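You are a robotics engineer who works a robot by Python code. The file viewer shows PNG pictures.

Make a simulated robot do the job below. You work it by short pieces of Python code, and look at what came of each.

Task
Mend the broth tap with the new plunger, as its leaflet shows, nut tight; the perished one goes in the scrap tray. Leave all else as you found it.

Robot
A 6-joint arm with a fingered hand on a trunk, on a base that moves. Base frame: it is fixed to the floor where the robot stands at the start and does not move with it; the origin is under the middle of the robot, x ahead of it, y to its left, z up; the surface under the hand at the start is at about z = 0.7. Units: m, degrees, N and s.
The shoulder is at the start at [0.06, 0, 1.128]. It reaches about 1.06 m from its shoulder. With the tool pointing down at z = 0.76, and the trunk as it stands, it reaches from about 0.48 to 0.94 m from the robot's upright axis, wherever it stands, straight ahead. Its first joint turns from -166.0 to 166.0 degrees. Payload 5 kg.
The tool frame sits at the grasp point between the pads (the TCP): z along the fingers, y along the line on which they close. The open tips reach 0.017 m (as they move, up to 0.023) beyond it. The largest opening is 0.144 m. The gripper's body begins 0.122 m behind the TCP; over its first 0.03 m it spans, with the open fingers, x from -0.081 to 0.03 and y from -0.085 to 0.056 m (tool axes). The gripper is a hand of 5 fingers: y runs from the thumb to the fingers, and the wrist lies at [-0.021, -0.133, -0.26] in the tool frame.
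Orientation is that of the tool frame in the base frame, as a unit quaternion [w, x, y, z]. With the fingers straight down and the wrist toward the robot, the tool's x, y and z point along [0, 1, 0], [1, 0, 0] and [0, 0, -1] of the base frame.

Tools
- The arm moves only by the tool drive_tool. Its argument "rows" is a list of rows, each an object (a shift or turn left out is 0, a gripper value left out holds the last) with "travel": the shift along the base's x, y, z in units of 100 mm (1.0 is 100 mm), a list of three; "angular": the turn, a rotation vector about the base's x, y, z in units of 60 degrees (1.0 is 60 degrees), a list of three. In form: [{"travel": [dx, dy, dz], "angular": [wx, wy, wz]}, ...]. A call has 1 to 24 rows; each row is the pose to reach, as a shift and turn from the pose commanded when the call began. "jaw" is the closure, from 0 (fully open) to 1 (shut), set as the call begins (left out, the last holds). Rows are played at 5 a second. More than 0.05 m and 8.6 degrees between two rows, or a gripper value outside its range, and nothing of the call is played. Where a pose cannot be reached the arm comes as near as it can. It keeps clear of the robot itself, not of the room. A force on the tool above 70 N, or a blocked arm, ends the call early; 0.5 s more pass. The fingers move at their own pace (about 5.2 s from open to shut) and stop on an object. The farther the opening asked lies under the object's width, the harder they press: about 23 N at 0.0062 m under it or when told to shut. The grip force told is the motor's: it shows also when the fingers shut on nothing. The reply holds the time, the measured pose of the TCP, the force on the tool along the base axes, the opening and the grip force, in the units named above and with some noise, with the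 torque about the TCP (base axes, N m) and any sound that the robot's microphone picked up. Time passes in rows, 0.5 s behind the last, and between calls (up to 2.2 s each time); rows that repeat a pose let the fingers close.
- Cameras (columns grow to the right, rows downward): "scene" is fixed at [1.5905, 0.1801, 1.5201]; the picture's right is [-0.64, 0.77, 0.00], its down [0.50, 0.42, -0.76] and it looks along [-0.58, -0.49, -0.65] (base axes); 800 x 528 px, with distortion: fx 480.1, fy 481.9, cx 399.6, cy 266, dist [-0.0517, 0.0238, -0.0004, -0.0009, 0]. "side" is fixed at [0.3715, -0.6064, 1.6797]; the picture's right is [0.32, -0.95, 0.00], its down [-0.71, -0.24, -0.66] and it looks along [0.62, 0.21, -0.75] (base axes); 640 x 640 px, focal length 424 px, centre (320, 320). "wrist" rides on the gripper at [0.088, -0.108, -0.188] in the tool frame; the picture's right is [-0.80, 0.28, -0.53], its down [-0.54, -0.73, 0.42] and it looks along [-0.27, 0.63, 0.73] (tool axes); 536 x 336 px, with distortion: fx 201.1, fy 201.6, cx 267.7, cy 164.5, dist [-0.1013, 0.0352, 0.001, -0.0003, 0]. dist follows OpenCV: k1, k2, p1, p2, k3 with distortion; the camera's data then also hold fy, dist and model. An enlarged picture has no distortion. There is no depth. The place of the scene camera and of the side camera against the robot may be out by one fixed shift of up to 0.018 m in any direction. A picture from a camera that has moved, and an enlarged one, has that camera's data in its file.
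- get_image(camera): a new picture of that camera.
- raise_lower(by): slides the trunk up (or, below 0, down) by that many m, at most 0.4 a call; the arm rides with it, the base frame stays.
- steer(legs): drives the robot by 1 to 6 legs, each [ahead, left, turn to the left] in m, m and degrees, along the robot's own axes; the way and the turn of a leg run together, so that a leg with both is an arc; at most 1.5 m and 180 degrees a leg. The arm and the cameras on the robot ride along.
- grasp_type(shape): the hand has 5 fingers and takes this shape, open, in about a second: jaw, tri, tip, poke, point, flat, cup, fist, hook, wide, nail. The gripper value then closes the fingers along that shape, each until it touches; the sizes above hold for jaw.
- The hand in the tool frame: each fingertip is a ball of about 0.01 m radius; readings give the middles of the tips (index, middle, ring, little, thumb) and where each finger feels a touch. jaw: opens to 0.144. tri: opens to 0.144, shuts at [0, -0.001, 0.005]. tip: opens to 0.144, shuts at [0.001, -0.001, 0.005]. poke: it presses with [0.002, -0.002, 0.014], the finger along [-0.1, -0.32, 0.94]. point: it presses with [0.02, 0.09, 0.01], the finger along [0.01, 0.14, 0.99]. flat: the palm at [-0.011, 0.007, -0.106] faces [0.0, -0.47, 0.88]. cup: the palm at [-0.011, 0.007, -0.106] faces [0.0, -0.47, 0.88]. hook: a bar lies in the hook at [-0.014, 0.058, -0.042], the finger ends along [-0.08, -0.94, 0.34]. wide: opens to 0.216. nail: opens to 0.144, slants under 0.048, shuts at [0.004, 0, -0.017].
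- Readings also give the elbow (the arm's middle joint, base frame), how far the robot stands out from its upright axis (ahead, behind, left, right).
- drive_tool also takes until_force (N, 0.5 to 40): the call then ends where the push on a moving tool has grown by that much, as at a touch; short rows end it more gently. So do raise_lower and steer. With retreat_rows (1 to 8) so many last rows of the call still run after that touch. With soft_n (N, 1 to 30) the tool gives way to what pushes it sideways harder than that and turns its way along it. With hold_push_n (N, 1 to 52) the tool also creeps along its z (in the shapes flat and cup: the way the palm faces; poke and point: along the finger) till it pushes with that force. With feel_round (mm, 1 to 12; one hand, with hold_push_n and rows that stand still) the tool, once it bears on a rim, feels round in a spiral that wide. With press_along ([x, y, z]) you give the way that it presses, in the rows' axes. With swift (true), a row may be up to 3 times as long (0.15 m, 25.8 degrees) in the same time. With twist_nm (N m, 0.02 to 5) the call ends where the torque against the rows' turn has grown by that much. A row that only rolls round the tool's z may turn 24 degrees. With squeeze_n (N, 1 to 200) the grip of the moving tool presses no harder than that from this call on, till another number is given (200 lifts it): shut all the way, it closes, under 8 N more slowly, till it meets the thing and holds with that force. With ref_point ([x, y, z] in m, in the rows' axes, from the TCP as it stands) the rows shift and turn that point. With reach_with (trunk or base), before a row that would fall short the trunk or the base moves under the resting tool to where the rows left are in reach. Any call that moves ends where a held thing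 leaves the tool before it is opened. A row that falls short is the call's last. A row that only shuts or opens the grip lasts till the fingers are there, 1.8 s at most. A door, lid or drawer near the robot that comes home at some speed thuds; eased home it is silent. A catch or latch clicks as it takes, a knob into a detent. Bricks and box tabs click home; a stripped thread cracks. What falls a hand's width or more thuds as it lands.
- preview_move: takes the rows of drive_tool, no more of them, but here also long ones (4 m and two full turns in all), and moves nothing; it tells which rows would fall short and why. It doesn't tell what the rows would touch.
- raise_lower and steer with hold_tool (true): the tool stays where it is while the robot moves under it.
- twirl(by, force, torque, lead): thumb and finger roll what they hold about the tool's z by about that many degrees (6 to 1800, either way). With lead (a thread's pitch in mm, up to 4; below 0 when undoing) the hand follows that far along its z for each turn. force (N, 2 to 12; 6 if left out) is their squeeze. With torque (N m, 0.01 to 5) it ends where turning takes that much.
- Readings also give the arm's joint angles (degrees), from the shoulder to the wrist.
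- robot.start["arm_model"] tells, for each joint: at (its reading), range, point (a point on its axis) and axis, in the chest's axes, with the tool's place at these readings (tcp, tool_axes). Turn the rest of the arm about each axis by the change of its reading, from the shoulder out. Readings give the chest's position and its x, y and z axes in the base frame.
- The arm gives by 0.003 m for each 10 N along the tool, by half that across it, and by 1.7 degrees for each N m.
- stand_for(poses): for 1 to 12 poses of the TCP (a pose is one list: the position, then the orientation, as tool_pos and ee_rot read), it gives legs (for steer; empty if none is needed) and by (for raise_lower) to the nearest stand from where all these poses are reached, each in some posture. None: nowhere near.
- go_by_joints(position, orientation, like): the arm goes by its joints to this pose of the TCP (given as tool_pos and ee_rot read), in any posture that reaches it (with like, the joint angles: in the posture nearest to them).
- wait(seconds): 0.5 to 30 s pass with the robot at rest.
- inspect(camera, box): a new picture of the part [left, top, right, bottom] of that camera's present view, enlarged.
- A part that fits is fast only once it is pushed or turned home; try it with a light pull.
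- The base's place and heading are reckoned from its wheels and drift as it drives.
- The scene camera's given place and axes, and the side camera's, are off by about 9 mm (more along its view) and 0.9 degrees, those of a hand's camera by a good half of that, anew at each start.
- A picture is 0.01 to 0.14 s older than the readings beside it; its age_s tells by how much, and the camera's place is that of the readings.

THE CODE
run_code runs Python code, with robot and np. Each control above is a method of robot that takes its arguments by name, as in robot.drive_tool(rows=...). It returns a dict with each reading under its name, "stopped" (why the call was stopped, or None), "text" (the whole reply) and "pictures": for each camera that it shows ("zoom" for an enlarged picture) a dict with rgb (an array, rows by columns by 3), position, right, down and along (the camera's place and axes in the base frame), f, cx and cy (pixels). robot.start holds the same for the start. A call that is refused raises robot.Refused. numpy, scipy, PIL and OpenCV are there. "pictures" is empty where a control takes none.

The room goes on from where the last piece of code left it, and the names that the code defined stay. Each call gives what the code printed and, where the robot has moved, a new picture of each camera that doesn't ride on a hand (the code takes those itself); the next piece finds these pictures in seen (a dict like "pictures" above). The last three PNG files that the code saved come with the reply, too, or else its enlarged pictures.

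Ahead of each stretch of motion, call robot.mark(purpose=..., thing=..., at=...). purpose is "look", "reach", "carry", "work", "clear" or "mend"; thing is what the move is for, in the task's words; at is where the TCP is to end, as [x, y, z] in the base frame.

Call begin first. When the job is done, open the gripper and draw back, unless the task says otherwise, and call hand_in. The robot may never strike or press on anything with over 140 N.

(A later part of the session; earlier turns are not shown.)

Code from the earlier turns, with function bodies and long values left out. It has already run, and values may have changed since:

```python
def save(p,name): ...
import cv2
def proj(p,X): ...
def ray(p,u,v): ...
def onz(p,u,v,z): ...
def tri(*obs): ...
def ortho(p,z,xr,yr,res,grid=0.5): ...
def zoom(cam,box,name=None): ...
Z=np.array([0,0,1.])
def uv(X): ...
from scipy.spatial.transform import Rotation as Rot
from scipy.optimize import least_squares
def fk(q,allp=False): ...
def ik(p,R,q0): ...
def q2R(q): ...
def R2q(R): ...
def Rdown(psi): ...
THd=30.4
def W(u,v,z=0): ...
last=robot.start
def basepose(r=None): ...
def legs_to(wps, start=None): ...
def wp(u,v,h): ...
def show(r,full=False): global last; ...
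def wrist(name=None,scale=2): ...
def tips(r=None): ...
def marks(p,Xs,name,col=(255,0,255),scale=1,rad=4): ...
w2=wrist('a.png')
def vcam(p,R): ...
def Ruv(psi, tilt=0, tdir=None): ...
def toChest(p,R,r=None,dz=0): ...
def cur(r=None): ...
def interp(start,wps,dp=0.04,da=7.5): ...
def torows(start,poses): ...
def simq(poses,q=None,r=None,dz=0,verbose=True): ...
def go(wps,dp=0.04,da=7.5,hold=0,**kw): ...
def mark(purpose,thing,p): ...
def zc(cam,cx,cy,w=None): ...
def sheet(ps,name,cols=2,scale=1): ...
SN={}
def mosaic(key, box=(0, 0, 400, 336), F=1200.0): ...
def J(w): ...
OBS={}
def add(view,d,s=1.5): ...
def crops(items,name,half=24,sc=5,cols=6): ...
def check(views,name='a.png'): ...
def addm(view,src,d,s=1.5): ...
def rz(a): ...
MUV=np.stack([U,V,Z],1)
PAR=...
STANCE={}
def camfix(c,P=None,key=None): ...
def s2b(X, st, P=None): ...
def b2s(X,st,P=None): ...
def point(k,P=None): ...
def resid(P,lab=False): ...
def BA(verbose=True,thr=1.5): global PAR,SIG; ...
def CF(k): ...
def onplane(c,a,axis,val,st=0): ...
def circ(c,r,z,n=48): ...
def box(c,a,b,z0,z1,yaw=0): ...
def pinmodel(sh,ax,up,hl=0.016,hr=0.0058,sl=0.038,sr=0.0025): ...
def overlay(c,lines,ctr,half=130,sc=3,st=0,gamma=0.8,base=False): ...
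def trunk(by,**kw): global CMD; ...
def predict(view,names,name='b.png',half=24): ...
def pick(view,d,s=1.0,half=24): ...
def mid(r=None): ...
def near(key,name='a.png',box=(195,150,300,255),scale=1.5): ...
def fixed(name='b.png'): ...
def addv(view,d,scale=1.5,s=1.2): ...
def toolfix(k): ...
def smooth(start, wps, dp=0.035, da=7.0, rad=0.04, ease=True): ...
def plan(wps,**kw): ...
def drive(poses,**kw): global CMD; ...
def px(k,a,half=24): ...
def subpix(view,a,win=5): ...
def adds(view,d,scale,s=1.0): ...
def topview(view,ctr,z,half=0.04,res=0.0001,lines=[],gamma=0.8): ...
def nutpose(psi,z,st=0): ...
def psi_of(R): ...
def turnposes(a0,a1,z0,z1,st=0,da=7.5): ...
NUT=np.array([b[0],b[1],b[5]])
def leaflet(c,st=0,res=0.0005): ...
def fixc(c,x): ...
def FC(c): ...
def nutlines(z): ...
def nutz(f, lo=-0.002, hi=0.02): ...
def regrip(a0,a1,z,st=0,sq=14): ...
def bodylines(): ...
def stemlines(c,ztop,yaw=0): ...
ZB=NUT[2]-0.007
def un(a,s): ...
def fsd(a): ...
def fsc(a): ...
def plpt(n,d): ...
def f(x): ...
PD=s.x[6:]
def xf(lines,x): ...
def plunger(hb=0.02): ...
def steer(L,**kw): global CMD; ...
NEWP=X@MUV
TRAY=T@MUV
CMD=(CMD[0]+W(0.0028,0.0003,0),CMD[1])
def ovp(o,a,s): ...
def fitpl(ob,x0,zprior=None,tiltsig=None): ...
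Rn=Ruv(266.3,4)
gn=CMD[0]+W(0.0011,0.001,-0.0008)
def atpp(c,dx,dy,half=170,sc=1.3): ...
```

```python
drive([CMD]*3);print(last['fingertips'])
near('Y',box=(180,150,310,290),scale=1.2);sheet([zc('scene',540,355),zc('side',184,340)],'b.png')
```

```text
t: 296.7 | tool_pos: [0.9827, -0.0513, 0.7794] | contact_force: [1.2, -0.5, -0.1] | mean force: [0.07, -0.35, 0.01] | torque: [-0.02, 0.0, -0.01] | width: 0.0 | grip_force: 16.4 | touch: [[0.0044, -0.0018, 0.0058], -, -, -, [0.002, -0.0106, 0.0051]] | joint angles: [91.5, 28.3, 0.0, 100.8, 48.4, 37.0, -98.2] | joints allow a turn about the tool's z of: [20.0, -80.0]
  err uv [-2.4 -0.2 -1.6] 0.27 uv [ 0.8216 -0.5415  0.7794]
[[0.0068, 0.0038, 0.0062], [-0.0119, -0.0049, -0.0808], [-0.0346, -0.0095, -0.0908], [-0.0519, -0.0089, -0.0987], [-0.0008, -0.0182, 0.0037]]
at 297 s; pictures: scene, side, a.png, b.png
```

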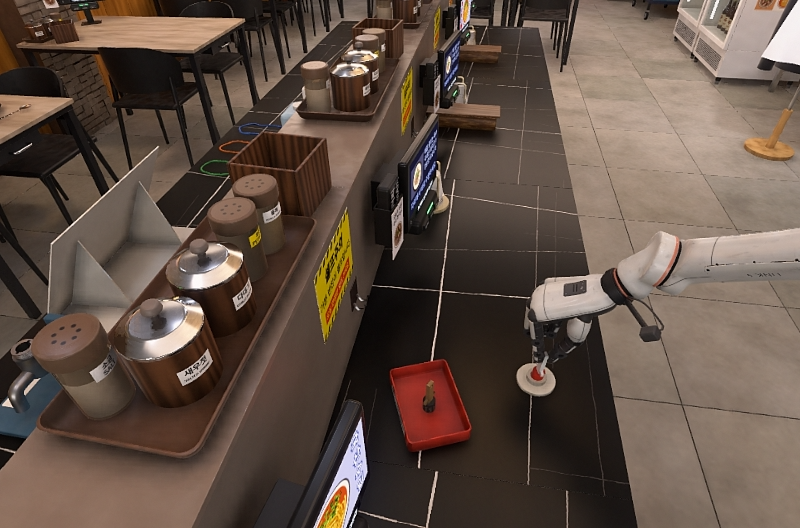

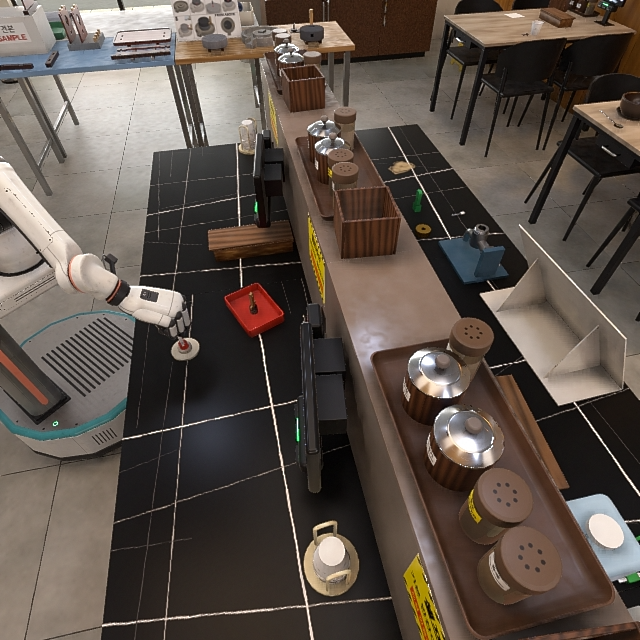

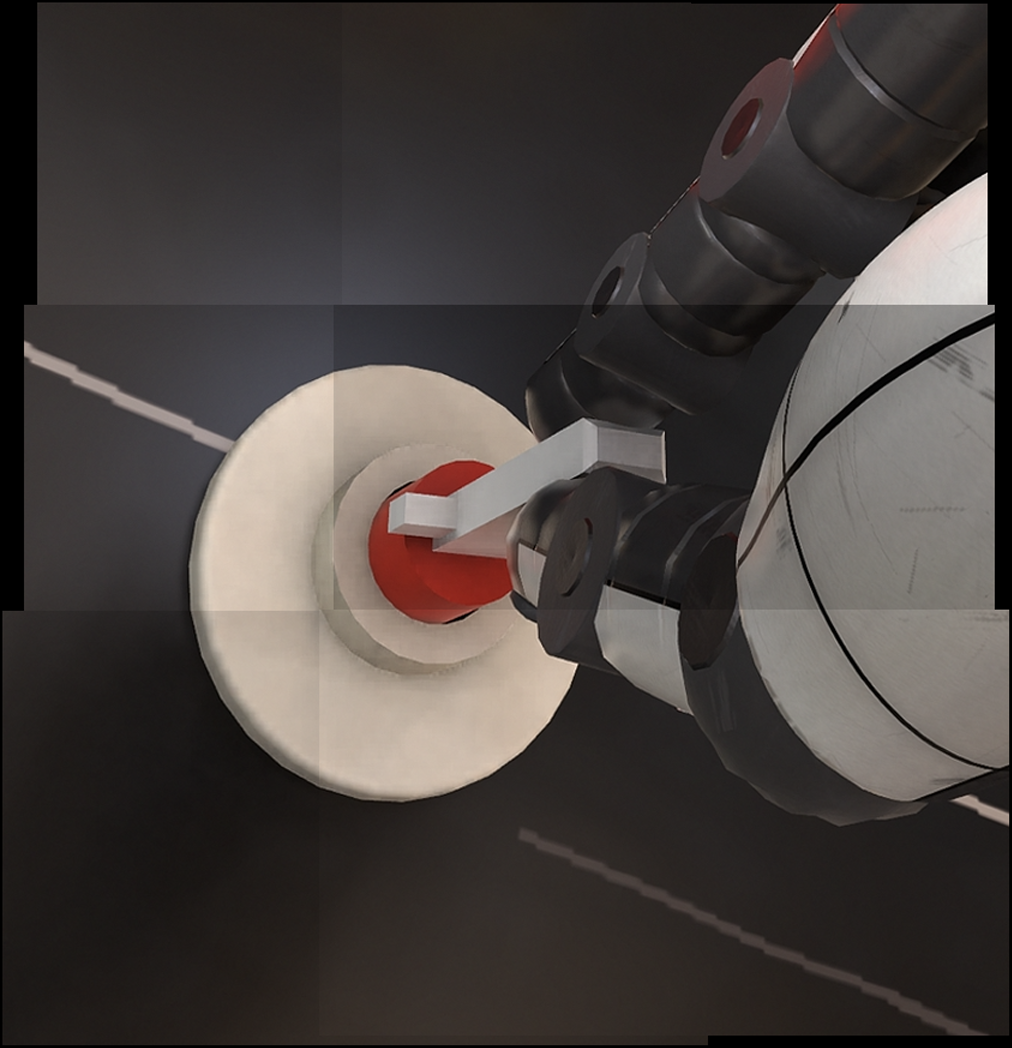

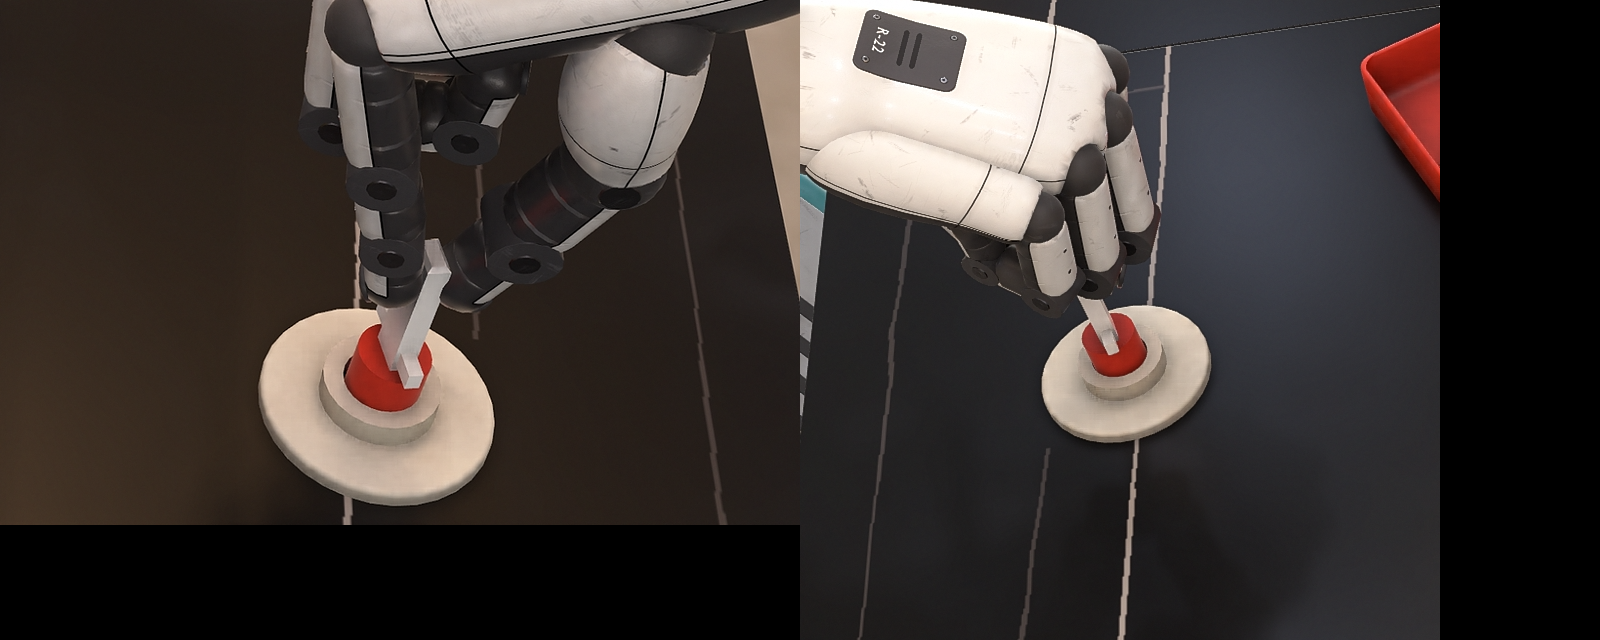

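```python
mark('mend','new plunger',CMD[0])
drive([CMD]*10,squeeze_n=10);print(last['fingertips'])
near('Y',box=(180,150,310,290),scale=1.0);sheet([zc('scene',540,355),zc('side',184,340)],'b.png')
```

```text
t: 298.8 | tool_pos: [0.9827, -0.0512, 0.7793] | contact_force: [-0.6, 0.3, 0.2] | mean force: [-0.07, -0.05, -0.06] | torque: [-0.03, 0.02, 0.01] | width: 0.0 | grip_force: 9.8 | touch: [[0.0034, 0.0, 0.006], -, -, -, [0.0018, -0.0091, 0.0053]] | joint angles: [91.5, 28.4, 0.0, 100.8, 48.4, 37.1, -98.1] | joints allow a turn about the tool's z of: [20.0, -80.0]
  err uv [-2.4 -0.1 -1.7] 0.24 uv [ 0.8217 -0.5414  0.7793]
[[0.003, 0.0065, 0.0062], [-0.0126, -0.0026, -0.0829], [-0.0367, -0.006, -0.0923], [-0.0535, -0.0079, -0.1007], [0.0023, -0.018, 0.0035]]
at 299 s; pictures: scene, side, a.png, b.png
```

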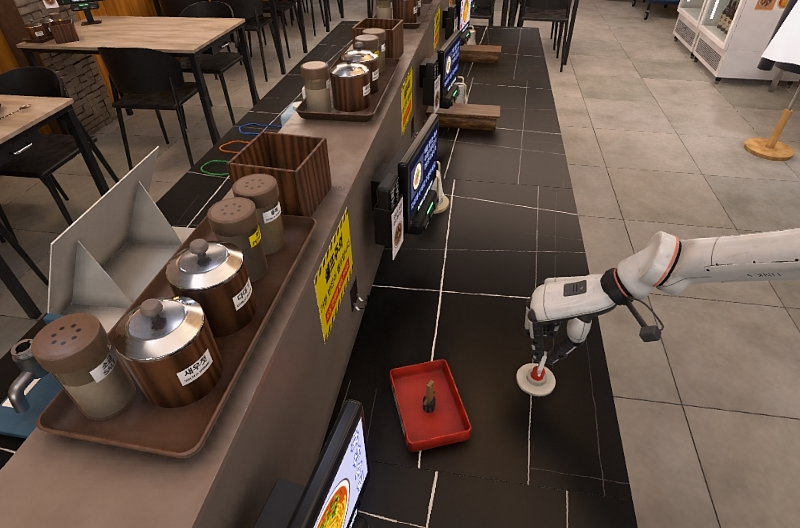

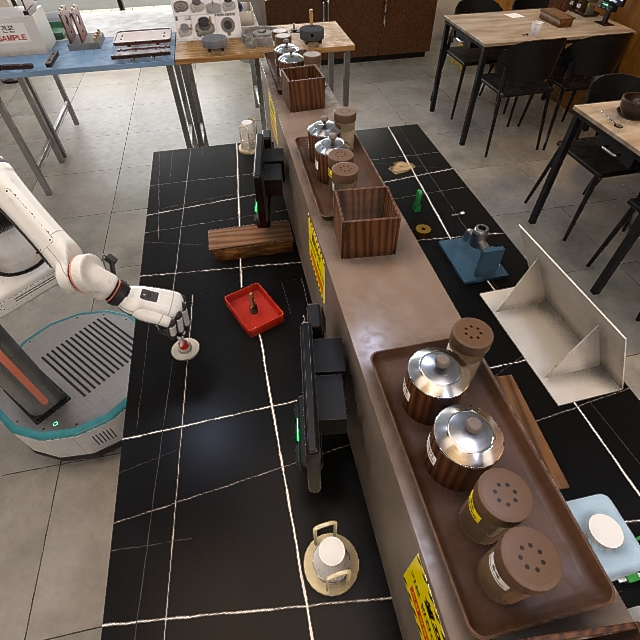

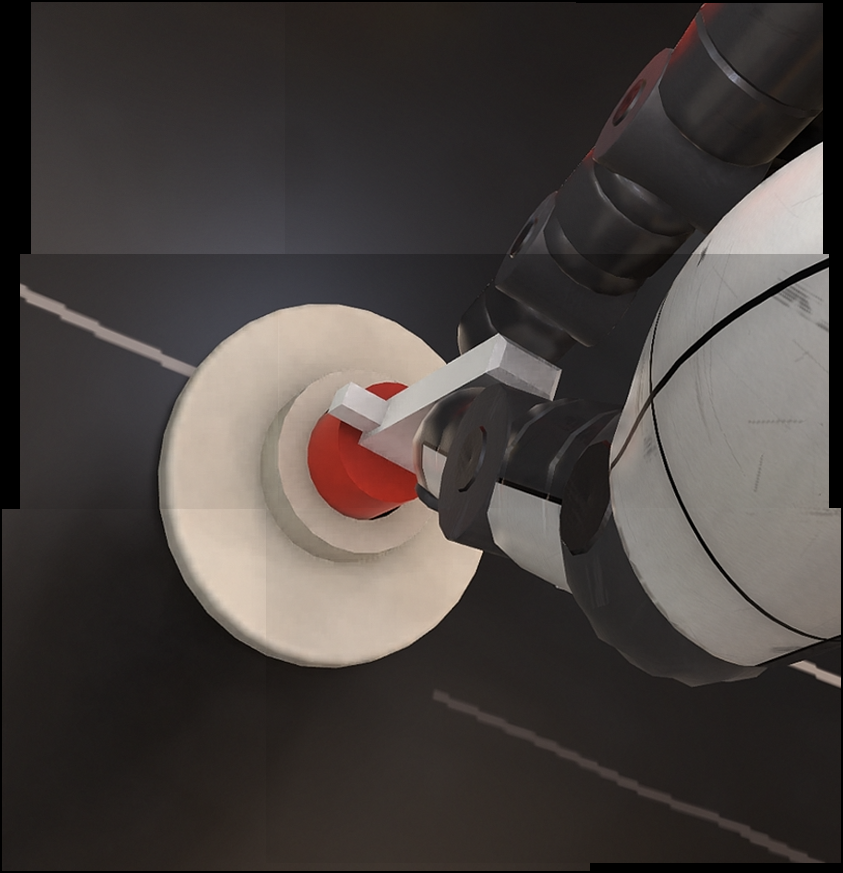

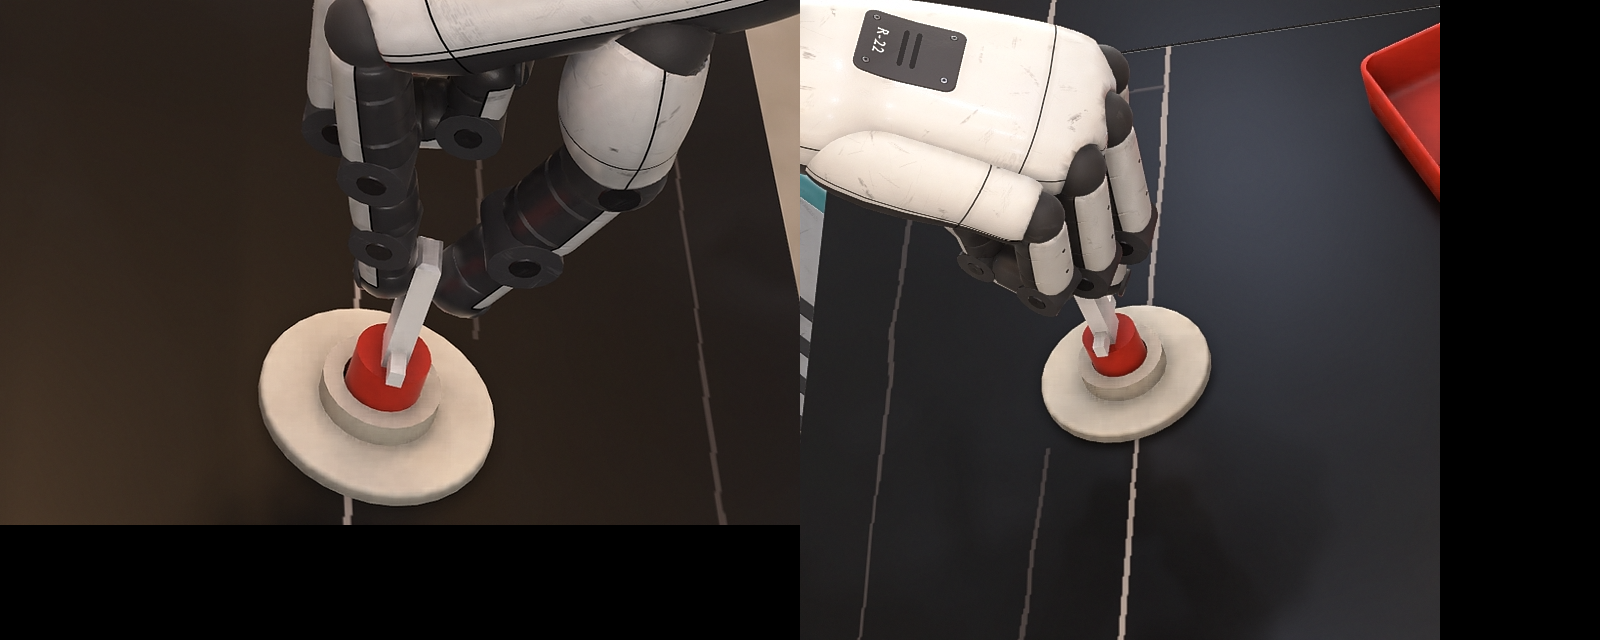

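```python
bp=basepose();h=bp[2]-THd
carry=np.r_[bp[:2],0]+W(0.626*np.cos(np.radians(h-73.4)),0.626*np.sin(np.radians(h-73.4)),0.955)
mark('carry','new plunger',W(NUT[0],NUT[1],0.863))
r=go([(CMD[0]+0.004*Z+0.002*Rn[:,1],Rn,0.002),(CMD[0]+0.024*Z+0.002*Rn[:,1],Rn,0.004)],until_force=4)
z1_=zc('scene',540,355)
if not r['stopped']:
    drive(plan([(CMD[0]+0.05*Z,Ruv(258,4)),(carry,Ruv(h+266.3,3))],da=4.5,dp=0.025))
print(last['fingertips'])
near('Z',box=(180,150,310,290),scale=1.0);sheet([z1_,zc('scene',555,345,200)],'b.png')
```

```text
t: 300.8 | tool_pos: [0.9855, -0.052, 0.8049] | contact_force: [-0.4, 0.2, -0.5] | torque: [0.03, -0.01, 0.01] | width: 0.0 | grip_force: 10.3 | touch: [[0.0033, -0.0011, 0.0054], -, -, -, [0.002, -0.0089, 0.0051]] | joint angles: [91.4, 26.4, 0.0, 99.8, 44.2, 38.8, -94.1] | joints allow a turn about the tool's z of: [20.0, -80.0]
  err uv [-0.2 -0.3 -0.2] 0.24 uv [ 0.8237 -0.5435  0.8049]
13 rows; max dq [ 2.  3.  0.  1. 10.  3. 13.] end [ 77.   5.   0. 106. -30.  37.  21.] min|j6| 27.0 err 0.0
t: 303.9 | tool_pos: [1.0108, -0.0147, 0.9541] | contact_force: [0.6, 0.2, 0.4] | torque: [0.0, 0.01, 0.0] | width: 0.0 | grip_force: 10.3 | touch: [[0.0029, -0.001, 0.0059], -, -, -, [0.0022, -0.0091, 0.0056]] | joint angles: [76.7, 4.9, 0.0, 105.8, -30.7, 37.3, 21.6] | joints allow a turn about the tool's z of: [120.0, -10.0]
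  err uv [-1.2 -0.7 -0.9] 0.27 uv [ 0.8644 -0.5242  0.9541]
[[0.003, 0.0065, 0.0062], [-0.0126, -0.0026, -0.0829], [-0.0367, -0.006, -0.0923], [-0.0535, -0.0079, -0.1007], [0.0014, -0.0172, 0.0041]]
at 304 s; pictures: scene, side, a.png, b.png
```

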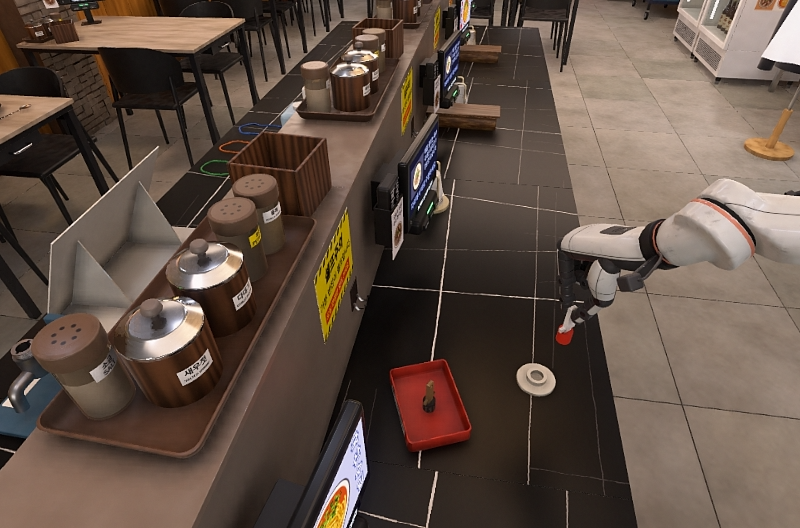

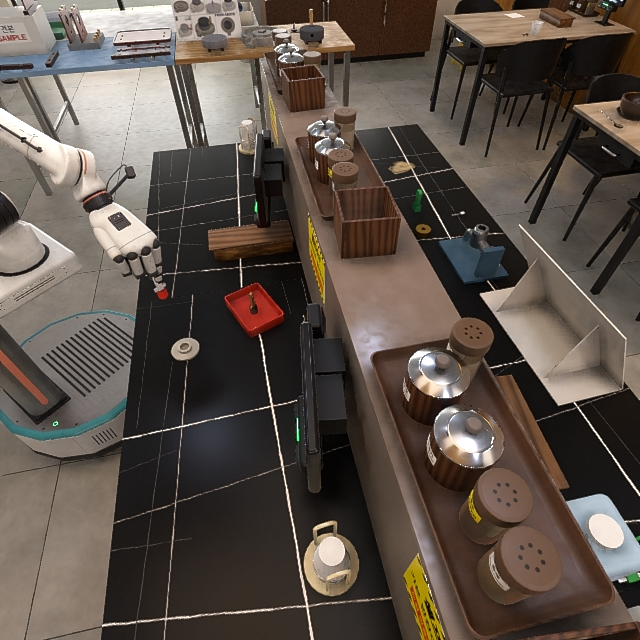

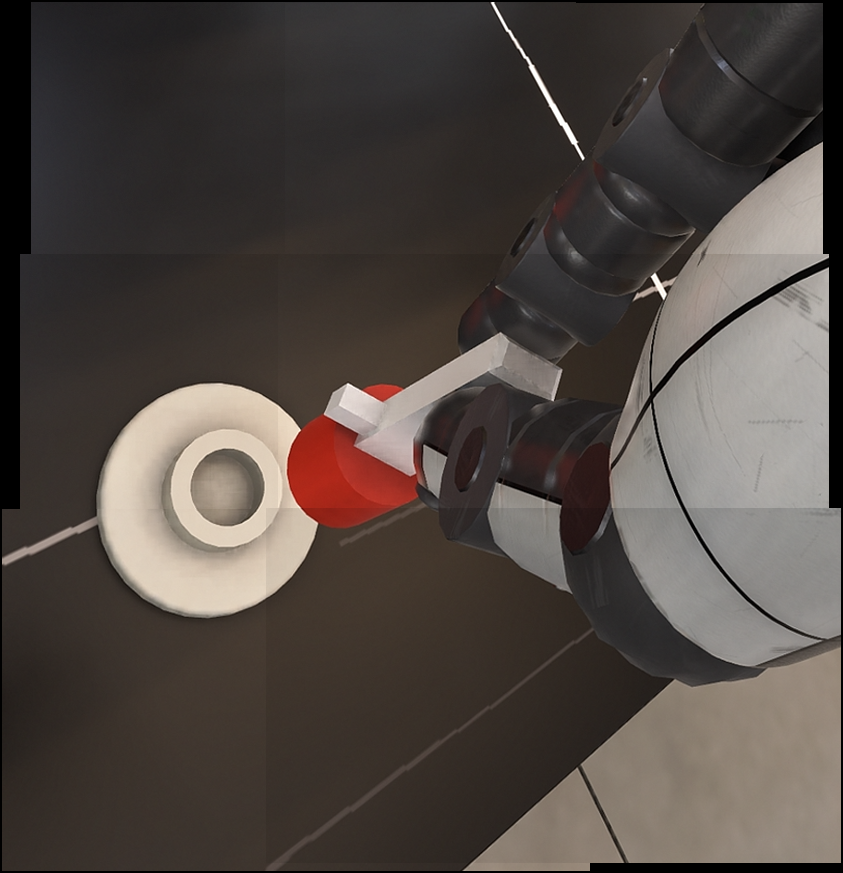

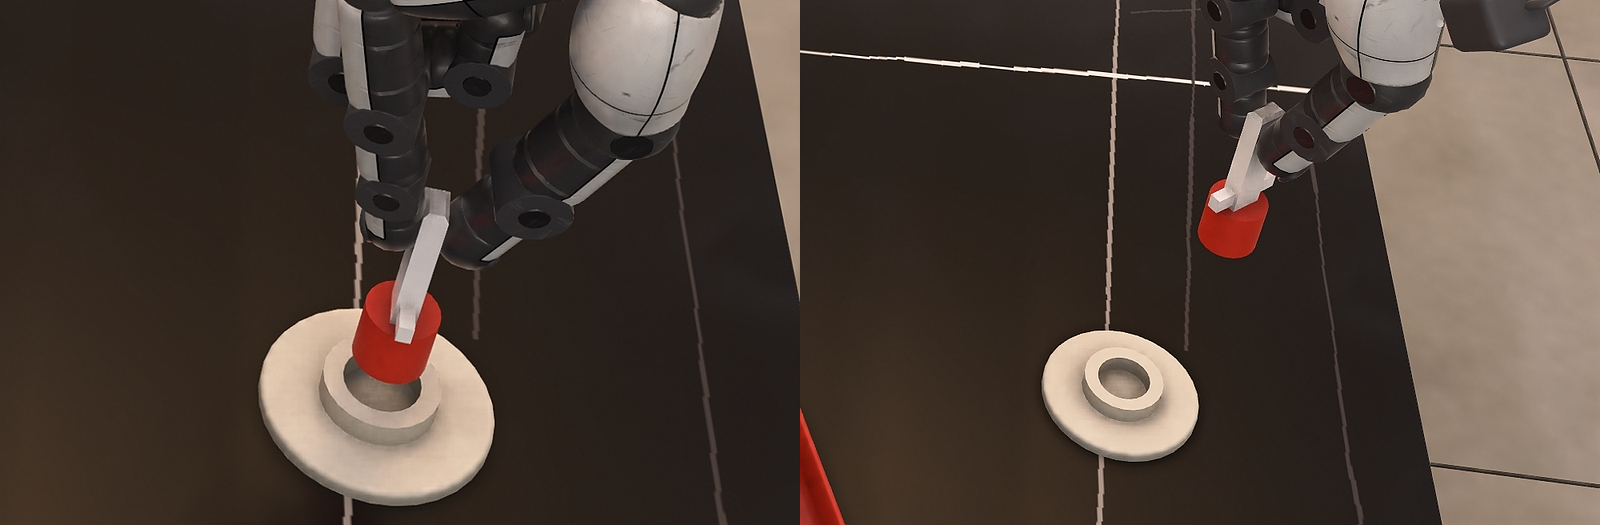

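```python
def worldpose(o_pts,w_pts,rot=None):
    o=np.array(o_pts)[:,:2];w=np.array(w_pts)[:,:2];oc,wc=o.mean(0),w.mean(0)
    if rot is None:
        a,b_=o-oc,w-wc;rot=np.degrees(np.arctan2((a[:,0]*b_[:,1]-a[:,1]*b_[:,0]).sum(),(a*b_).sum()))
    Rr=rz(rot)[:2,:2];bp=basepose();p=Rr@((np.r_[bp[:2],0]@MUV)[:2]-oc)+wc
    print('world pose',np.round(p,3),round(bp[2]-THd+rot,1),'rot',round(rot,2),'res',np.round((o-oc)@Rr.T+wc-w,3).tolist());return wp(p[0],p[1],bp[2]-THd+rot)
st=worldpose([(0.938,-0.745),(0.825,-0.539)],[TRAY,NEWP],-3.3)
L=legs_to([wp(1.85,0.13,-92),wp(2.33,0.09,-140),wp(2.51,-0.25,-180),wp(2.51,-1.0,-192)],st);print(np.round(L,3))
steer(L)
w7=wrist('a.png')
```

```text
world pose [1.191 0.087] -48.6 rot -3.3 res [[0.001, 0.0], [-0.001, -0.0]]
[[  0.186   0.651 -43.355]
 [ -0.18    0.462 -48.   ]
 [ -0.054   0.389 -40.   ]
 [ -0.079   0.747 -12.   ]]
t: 316.0 | tool_pos: [2.2813, 0.9316, 0.9545] | contact_force: [-0.9, 0.7, 0.1] | torque: [-0.01, 0.0, -0.04] | width: 0.0 | grip_force: 9.7 | touch: [[0.0015, -0.0006, 0.0058], -, -, -, [0.0012, -0.0075, 0.0052]] | joint angles: [76.7, 4.7, 0.0, 106.3, -30.7, 36.6, 22.1]
  base uv [ 2.523 -0.974] -188.9 tool err [-1.6  1.3 -0.5] [ 0.38 -0.06  0.05] [ 2.44  -0.353  0.955]
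at 316 s; pictures: scene, side, a.png
```

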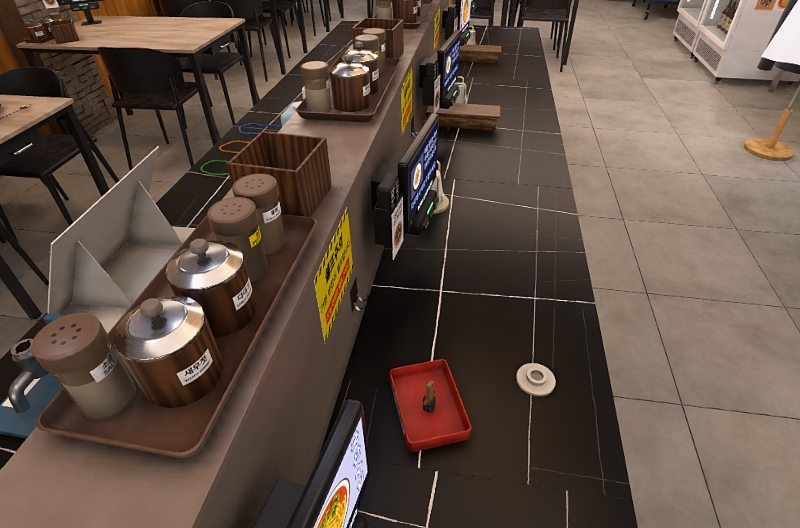

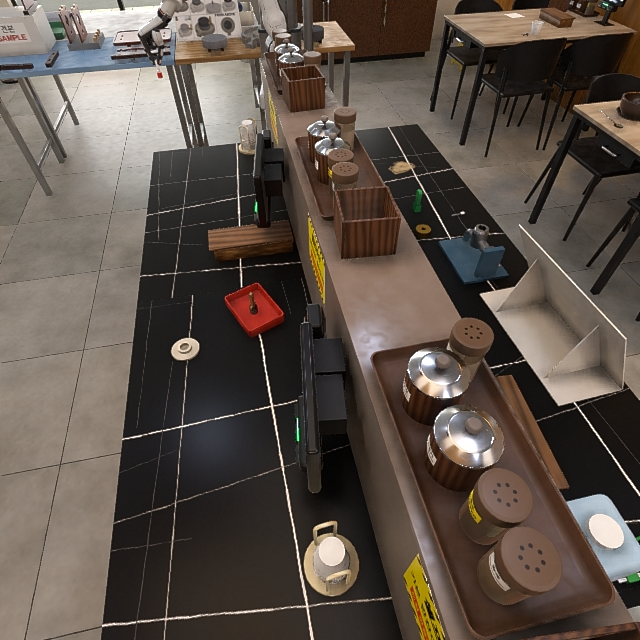

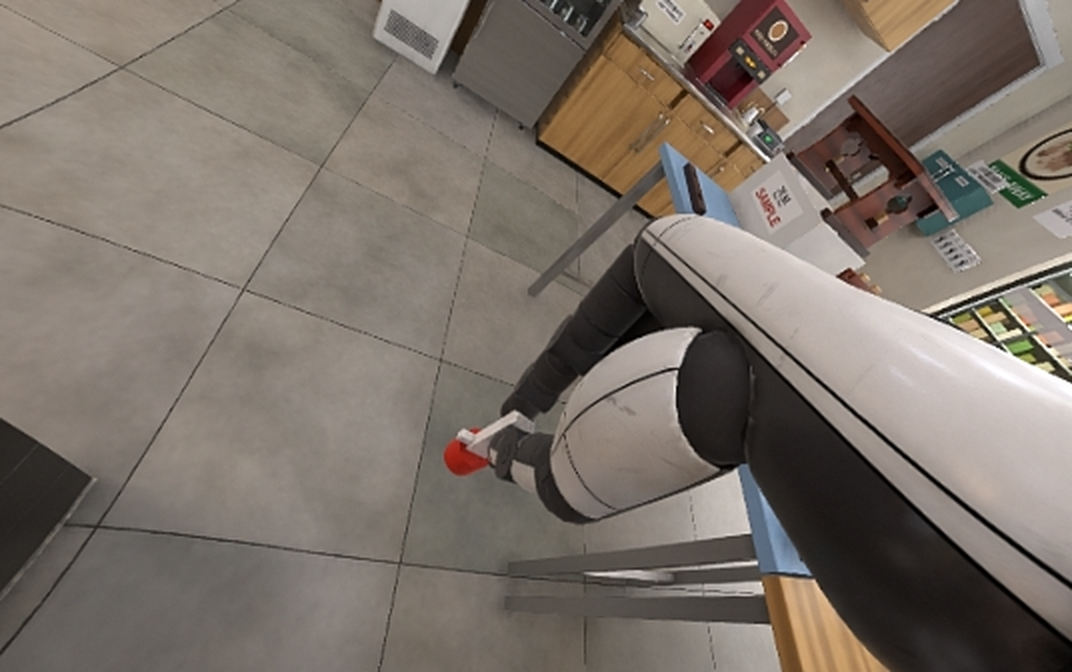

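```python
g=onz(camfix(w2),296/2,257/2,0)@MUV;g2=onz(camfix(w2),348/2,580/2,0)@MUV;print(g,g2)
c=camfix(w7);o=[onz(c,a/2,b_/2,0)@MUV for a,b_ in[(98,526),(400,563),(243,290),(441,361),(322,166)]]
u0=g[0]+0.6*round((2.07-g[0])/0.6);v0=g[1]+0.6*round((-0.39-g[1])/0.6);print(u0,v0)
st=worldpose(o,[(u0,v0),(u0+.6,v0),(u0,v0+.6),(u0+.6,v0+.6),(u0,v0+1.2)])
assert abs(u0-2.07)<0.04 and abs(v0+0.39)<0.04
L=legs_to([wp(2.51,-1.71,-192),wp(2.40,-1.99,-184),wp(2.12,-2.05,-176),wp(1.22,-2.04,-176)],st);print(np.round(L,3))
steer(L)
w8=wrist('a.png')
```

```text
[ 0.2983095  -2.17689282  0.        ] [ 0.89582499 -1.58278161  0.        ]
2.0983095028834042 -0.37689282394581225
world pose [ 2.526 -0.984] -190.8 rot -1.87 res [[0.0, 0.002], [-0.0, 0.002], [-0.001, -0.002], [0.001, -0.002], [-0.0, -0.0]]
[[-0.128  0.715 -1.219]
 [ 0.07   0.293  8.   ]
 [ 0.28   0.06   8.   ]
 [ 0.897 -0.073  0.   ]]
t: 327.6 | tool_pos: [1.6475, -0.783, 0.9552] | contact_force: [0.0, -0.6, 0.3] | torque: [0.04, 0.0, 0.03] | width: 0.0 | grip_force: 10.2 | touch: [[0.0017, -0.0017, 0.0064], -, -, -, [0.0012, -0.0078, 0.0054]] | joint angles: [76.7, 4.7, 0.0, 106.2, -30.8, 36.7, 22.0]
  base uv [ 1.281 -2.083] -172.5 tool err [-1.8  1.4  0.2] [0.43 0.17 0.07] [ 1.026 -1.511  0.955]
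at 328 s; pictures: scene, side, a.png
```

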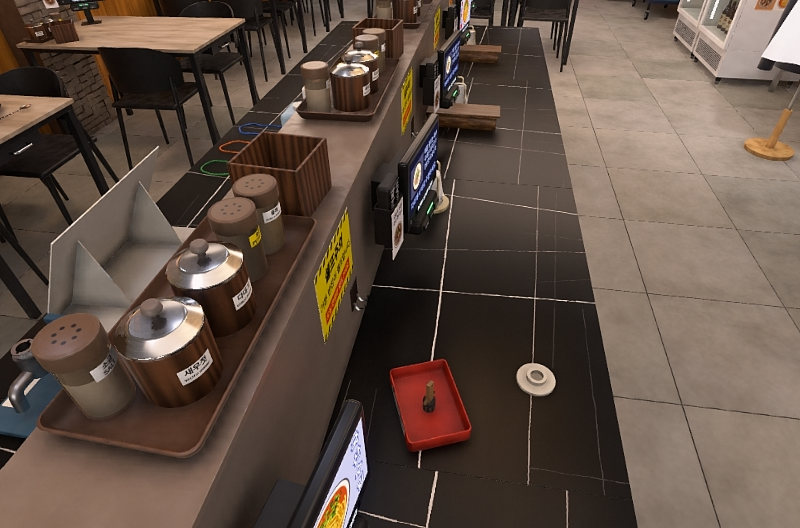

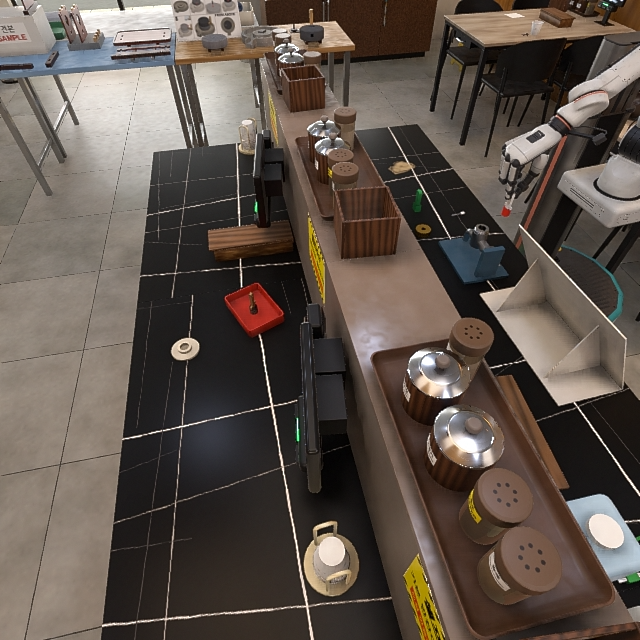

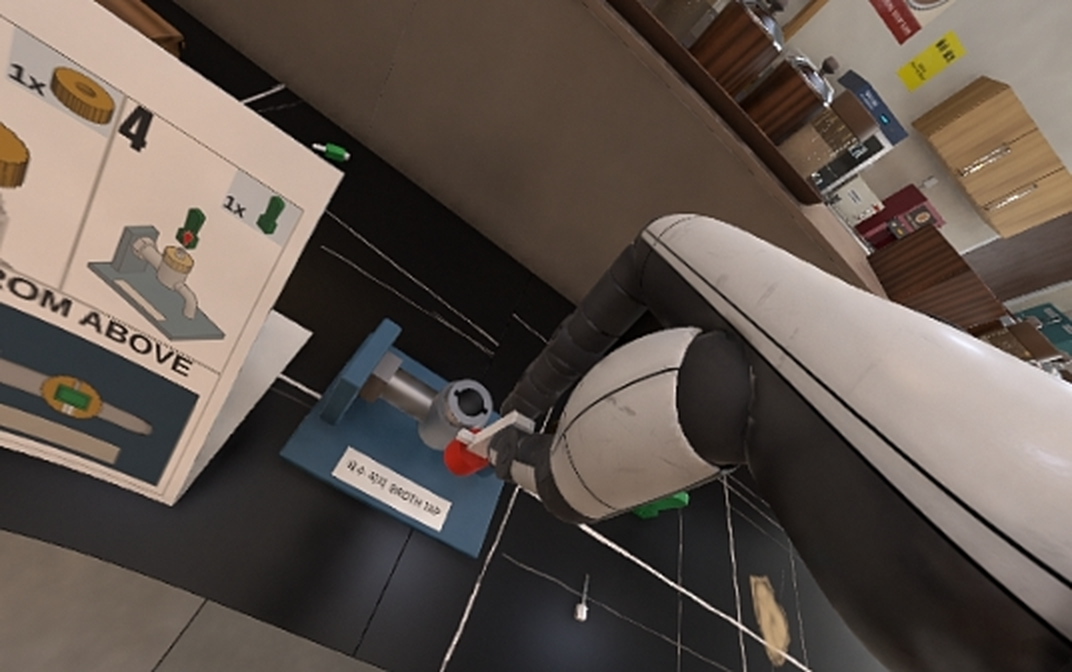

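```python
near('a1',box=(130,130,310,336),scale=1.0);
```

```text
at 328 s; pictures: a.png
```

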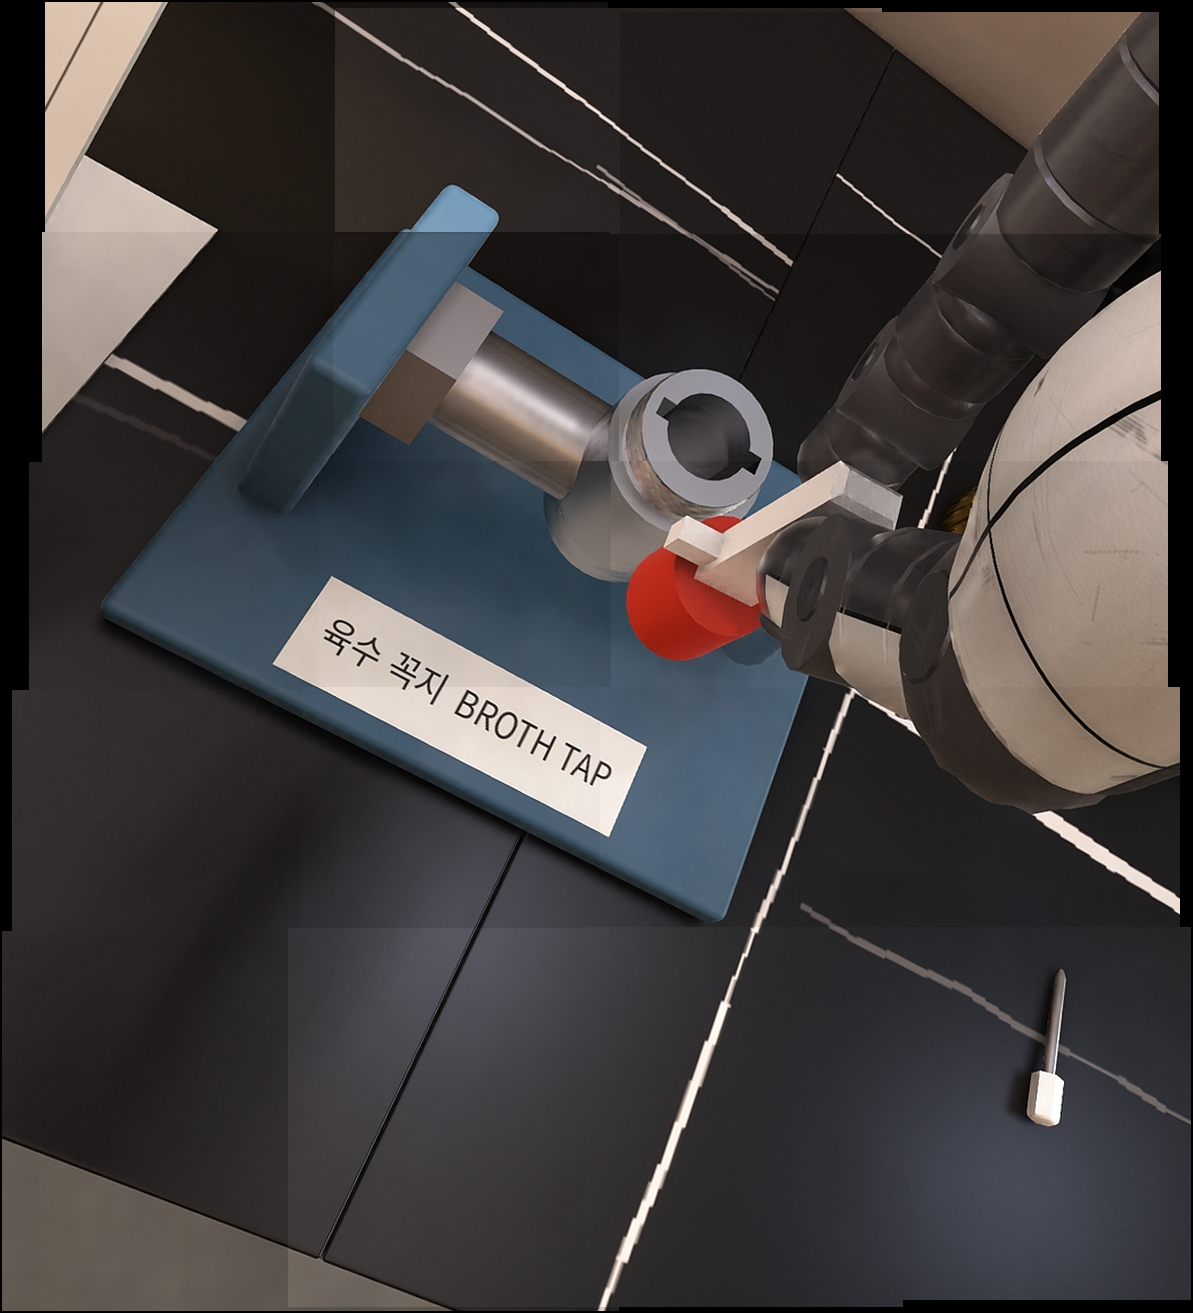

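```python
for k,(sx,sy) in {'mp':(-1,1),'mm':(-1,-1),'pp':(1,1),'pm':(1,-1)}.items(): PAR['p_hs'+k]=np.array([NUT[0]+sx*0.0168,NUT[1]+sy*0.003,ZB])
OBS0=dict(OBS);CMDS={}
def cmdcam(view):
    # put the view's camera at the commanded pose
    c=SN[view];CMDS.setdefault(view,CMD);v=vcam(*CMDS[view])
    for k in('position','right','down','along'): c.setdefault('raw_'+k,c[k]);c[k]=v[k]
    c.setdefault('raw_tool',c['tool']);c['tool']=CMDS[view];STANCE[view]=2
def loc(view,stance=False,sp=0.0015,sr=0.25):
    cmdcam(view);ob=[(k,o) for (v,k),o in OBS.items() if v==view];s0=PAR.get('s_2',np.array([0.04,-0.02,0,0,0,0.04])).copy()
    def mk(x):
        P=dict(PAR);P['v_'+view]=x[:6];s=s0.copy();s[[0,1,5]]+=x[6:]*stance;P['s_2']=s;return P
    def f(x):
        P=mk(x);c=camfix(SN[view],P,view)
        return np.r_[np.concatenate([(proj(c,s2b(point(k),2,P))-o[:2])/o[2] for k,o in ob]),x[:3]/sp,x[3:6]/np.radians(sr),x[6:]*0.01]
    s=least_squares(f,np.zeros(9),x_scale=1e-3,loss='soft_l1',f_scale=2);PAR.update(mk(s.x))
    sig=np.sqrt(np.diag(np.linalg.inv(s.jac.T@s.jac)))
    print(view,'true-cmd uv mm',np.round(s.x[:3]@MUV*1000,2),'+-',np.round(sig[:3]*1000,2),'deg',np.round(np.degrees(s.x[3:6]@MUV),2),'res',np.round(s.fun[:-9],1))
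def RW_(): return MUV@Rot.from_rotvec(PAR['s_2'][3:]).as_matrix()   # world axes in base frame
def toolworld(view):
    p,R=toolfix(view);return b2s(p,2),RW_().T@R
m=cur();CMD=(CMD[0]+0.7*(m[0]-CMD[0]),CMD[1])
adds('a1',{'L1':(331,576),'L2':(647,747),'L3':(609,837),'L4':(272,664),'hex2':(457,379),'hex3':(503,312),'Cg':(597,166),'Cw':(836,174),'Cge':(800,905)},1.0)
loc('a1',True);print(PAR['s_2'],np.degrees(PAR['s_2'][5]),toolworld('a1')[0],'base',b2s(np.r_[basepose()[:2],0],2))
zs1=zc('side',507,205)
sheet([overlay(CF('a1'),bodylines(),NUT,160,2,st=2),zs1],'a.png')
```

```text
a1 true-cmd uv mm [ 0.   -0.   -0.71] +- [1.5  1.5  0.59] deg [ 0.35 -0.09 -0.  ] res [ 0.2 -0.1  0.1 -0.2 -0.1 -0.   0.1 -0.1 -0.3  0.4 -0.   0.1  0.  -0.1  0.5 -0.2 -0.1 -0. ]
[ 0.02310199 -0.01872794  0.          0.          0.          0.03697113] 2.118289622693327 [ 0.99967983 -1.49097229  0.95443219] base [ 1.23393011 -2.07363998  0.        ]
at 328 s; pictures: a.png
```

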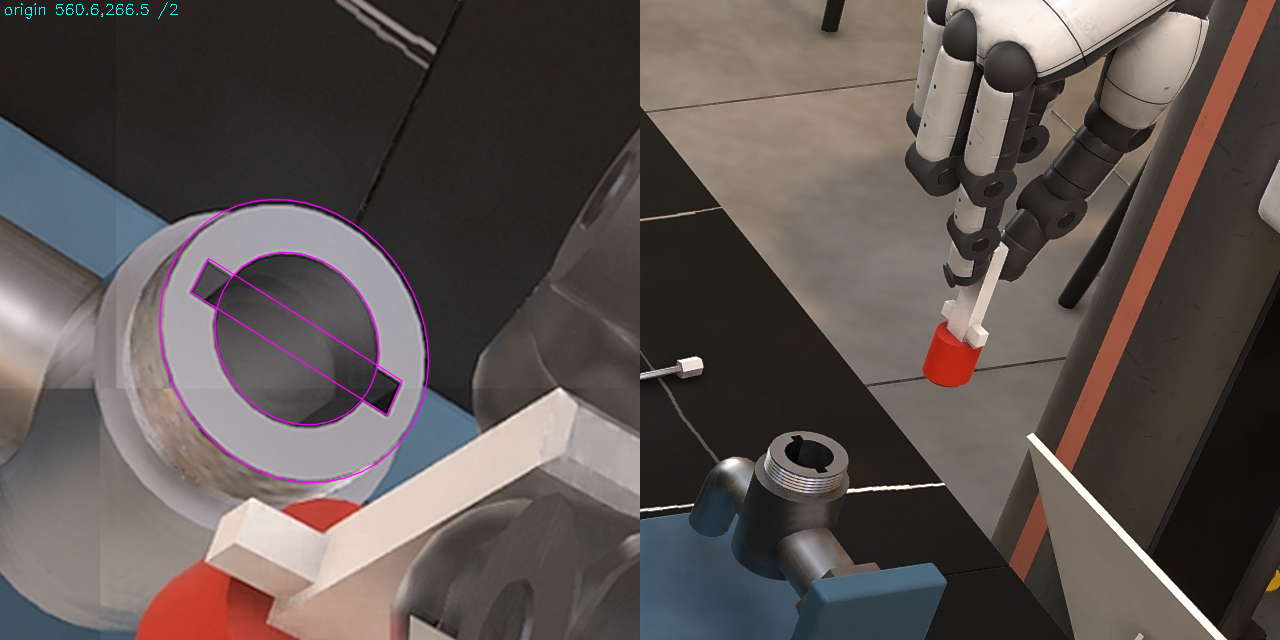

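```python
def redpts(c,ctr,half=130):
    im=c['rgb'].astype(np.float32);x0=max(0,int(ctr[0]-half));y0=max(0,int(ctr[1]-half));sub=im[y0:int(ctr[1]+half),x0:int(ctr[0]+half)]
    s=4;q=cv2.resize(sub[...,0]-0.5*(sub[...,1]+sub[...,2])*1.3,None,fx=s,fy=s,interpolation=cv2.INTER_CUBIC)
    ratio=cv2.resize(sub[...,0]/(sub[...,1]+8),None,fx=s,fy=s);core=(ratio>2.5)&(q>30)
    loc_=cv2.dilate(cv2.GaussianBlur(q,(0,0),2),np.ones((17,17)));m=((q>0.46*loc_)&(q>20)&(cv2.dilate(core.astype(np.uint8),np.ones((11,11)))>0)).astype(np.uint8)
    cs,_=cv2.findContours(m,cv2.RETR_EXTERNAL,cv2.CHAIN_APPROX_NONE);P=np.vstack([k[:,0] for k in cs if len(k)>60])[::8]
    return (P+0.5)/s-0.5+[x0,y0]
def hulldist(P,H):
    H=H[cv2.convexHull(H.astype(np.float32),returnPoints=False)[:,0]];e=np.roll(H,-1,0)-H;n=np.stack([e[:,1],-e[:,0]],1);n/=np.linalg.norm(n,axis=1)[:,None]+1e-12
    if ((H-H.mean(0))*n).sum()<0: n=-n
    return (P@n.T-(H*n).sum(1)).max(1)
def RX(x): return Rot.from_rotvec([x[3],x[4],0]).as_matrix()@rz(x[5])
def fitplunger(views,x0,free=False):
    # views: (cam, stance, {name:pixel})
    def cyl(x): return np.vstack([circ([0,0],x[6],PD[4],64),circ([0,0],x[6],PD[4]-x[7],64)])@RX(x).T+x[:3]
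    x=np.r_[x0[:6],RB];sel=None
    def f(x):
        r=[(proj(c,s2b(x[:3]+RX(x)@plpt(n,PD),st))-a)/1.2 for c,st,d in views for n,a in d.items()]
        if sel: r+=[hulldist(P,proj(c,s2b(cyl(x),st)))/(0.7*np.sqrt(len(P)/8)) for (c,st,d),P in zip(views,sel) if len(P)]
        r.append((x[6:]-RB)/(0.002 if free else 1e-5));return np.concatenate(r)
    x=least_squares(f,x,x_scale=[1e-3]*3+[.02,.02,1,1e-3,1e-3]).x
    allp=[redpts(c,proj(c,s2b(cyl(x).mean(0),st))) for c,st,d in views]
    for thr in (8,3,1.5):
        sel=[P[np.abs(hulldist(P,proj(c,s2b(cyl(x),st))))<thr] for (c,st,d),P in zip(views,allp)]
        s=least_squares(f,x,x_scale=[1e-3]*3+[.02,.02,1,1e-3,1e-3],loss='soft_l1');x=s.x
    npt=2*sum(len(d) for c,st,d in views);sig=np.sqrt(np.diag(np.linalg.inv(s.jac.T@s.jac)))
    print('top',np.round(x[:3],4),'tilt',np.round(np.degrees(x[3:5]),2),'+-',np.round(np.degrees(sig[3:5]),2),'yaw',round(x[5],2),'+-',round(sig[5],2),'r,h',np.round(x[6:],5),'bottom',np.round(x[:3]+RX(x)@[0,0,PD[4]-x[7]],4),[len(P) for P in sel],np.round(s.fun[:npt],1))
    return x
RB=np.array([0.0124,0.0225])
def plmod(x): return [l@RX(x).T+x[:3] for l in stemlines([0,0],0)[:1]+box([0,0],0.007,0.004,PD[4],-0.0012)+box([0,0],PD[0],PD[1],PD[3],PD[2])+[circ([0,0],x[6],PD[4]),circ([0,0],x[6],PD[4]-x[7])]]
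o1=(560.6,266.5)
dW={'ltmp':ovp(o1,(250,498),2),'ltmm':ovp(o1,(233,541),2),'lbmm':ovp(o1,(205,559),2),'stmp':ovp(o1,(560,387),2),'stmm':ovp(o1,(540,465),2),'sbmm':ovp(o1,(268,620),2),'stpp':(903,497)}
xa=fitplunger([(CF('a1'),2,dW),(FC(zs1),0,{'ltmm':(348.5,335),'lbmp':(334,348),'stmm':(367,250)})],np.r_[0.998,-1.495,0.96,0,0,0],True)
ctr=xa[:3]-0.04*Z
sheet([overlay(CF('a1'),plmod(xa),ctr,175,2,st=2),overlay(FC(zs1),plmod(xa),ctr,87.5,4)],'a.png')
```

```text
top [ 0.9984 -1.4949  0.9616] tilt [-0.54  0.65] +- [0.2  0.18] yaw 3.37 +- 0.55 r,h [0.01238 0.02372] bottom [ 0.9975 -1.4957  0.8831] [133, 70] [ 0.1 -0.9 -0.2  0.1 -0.3  0.1  0.6  0.4 -0.9 -0.  -1.2  0.6 -0.1 -0.6 -0.9 -0.9  0.4 -1.2 -0.2 -1.3]
at 328 s; pictures: a.png
```

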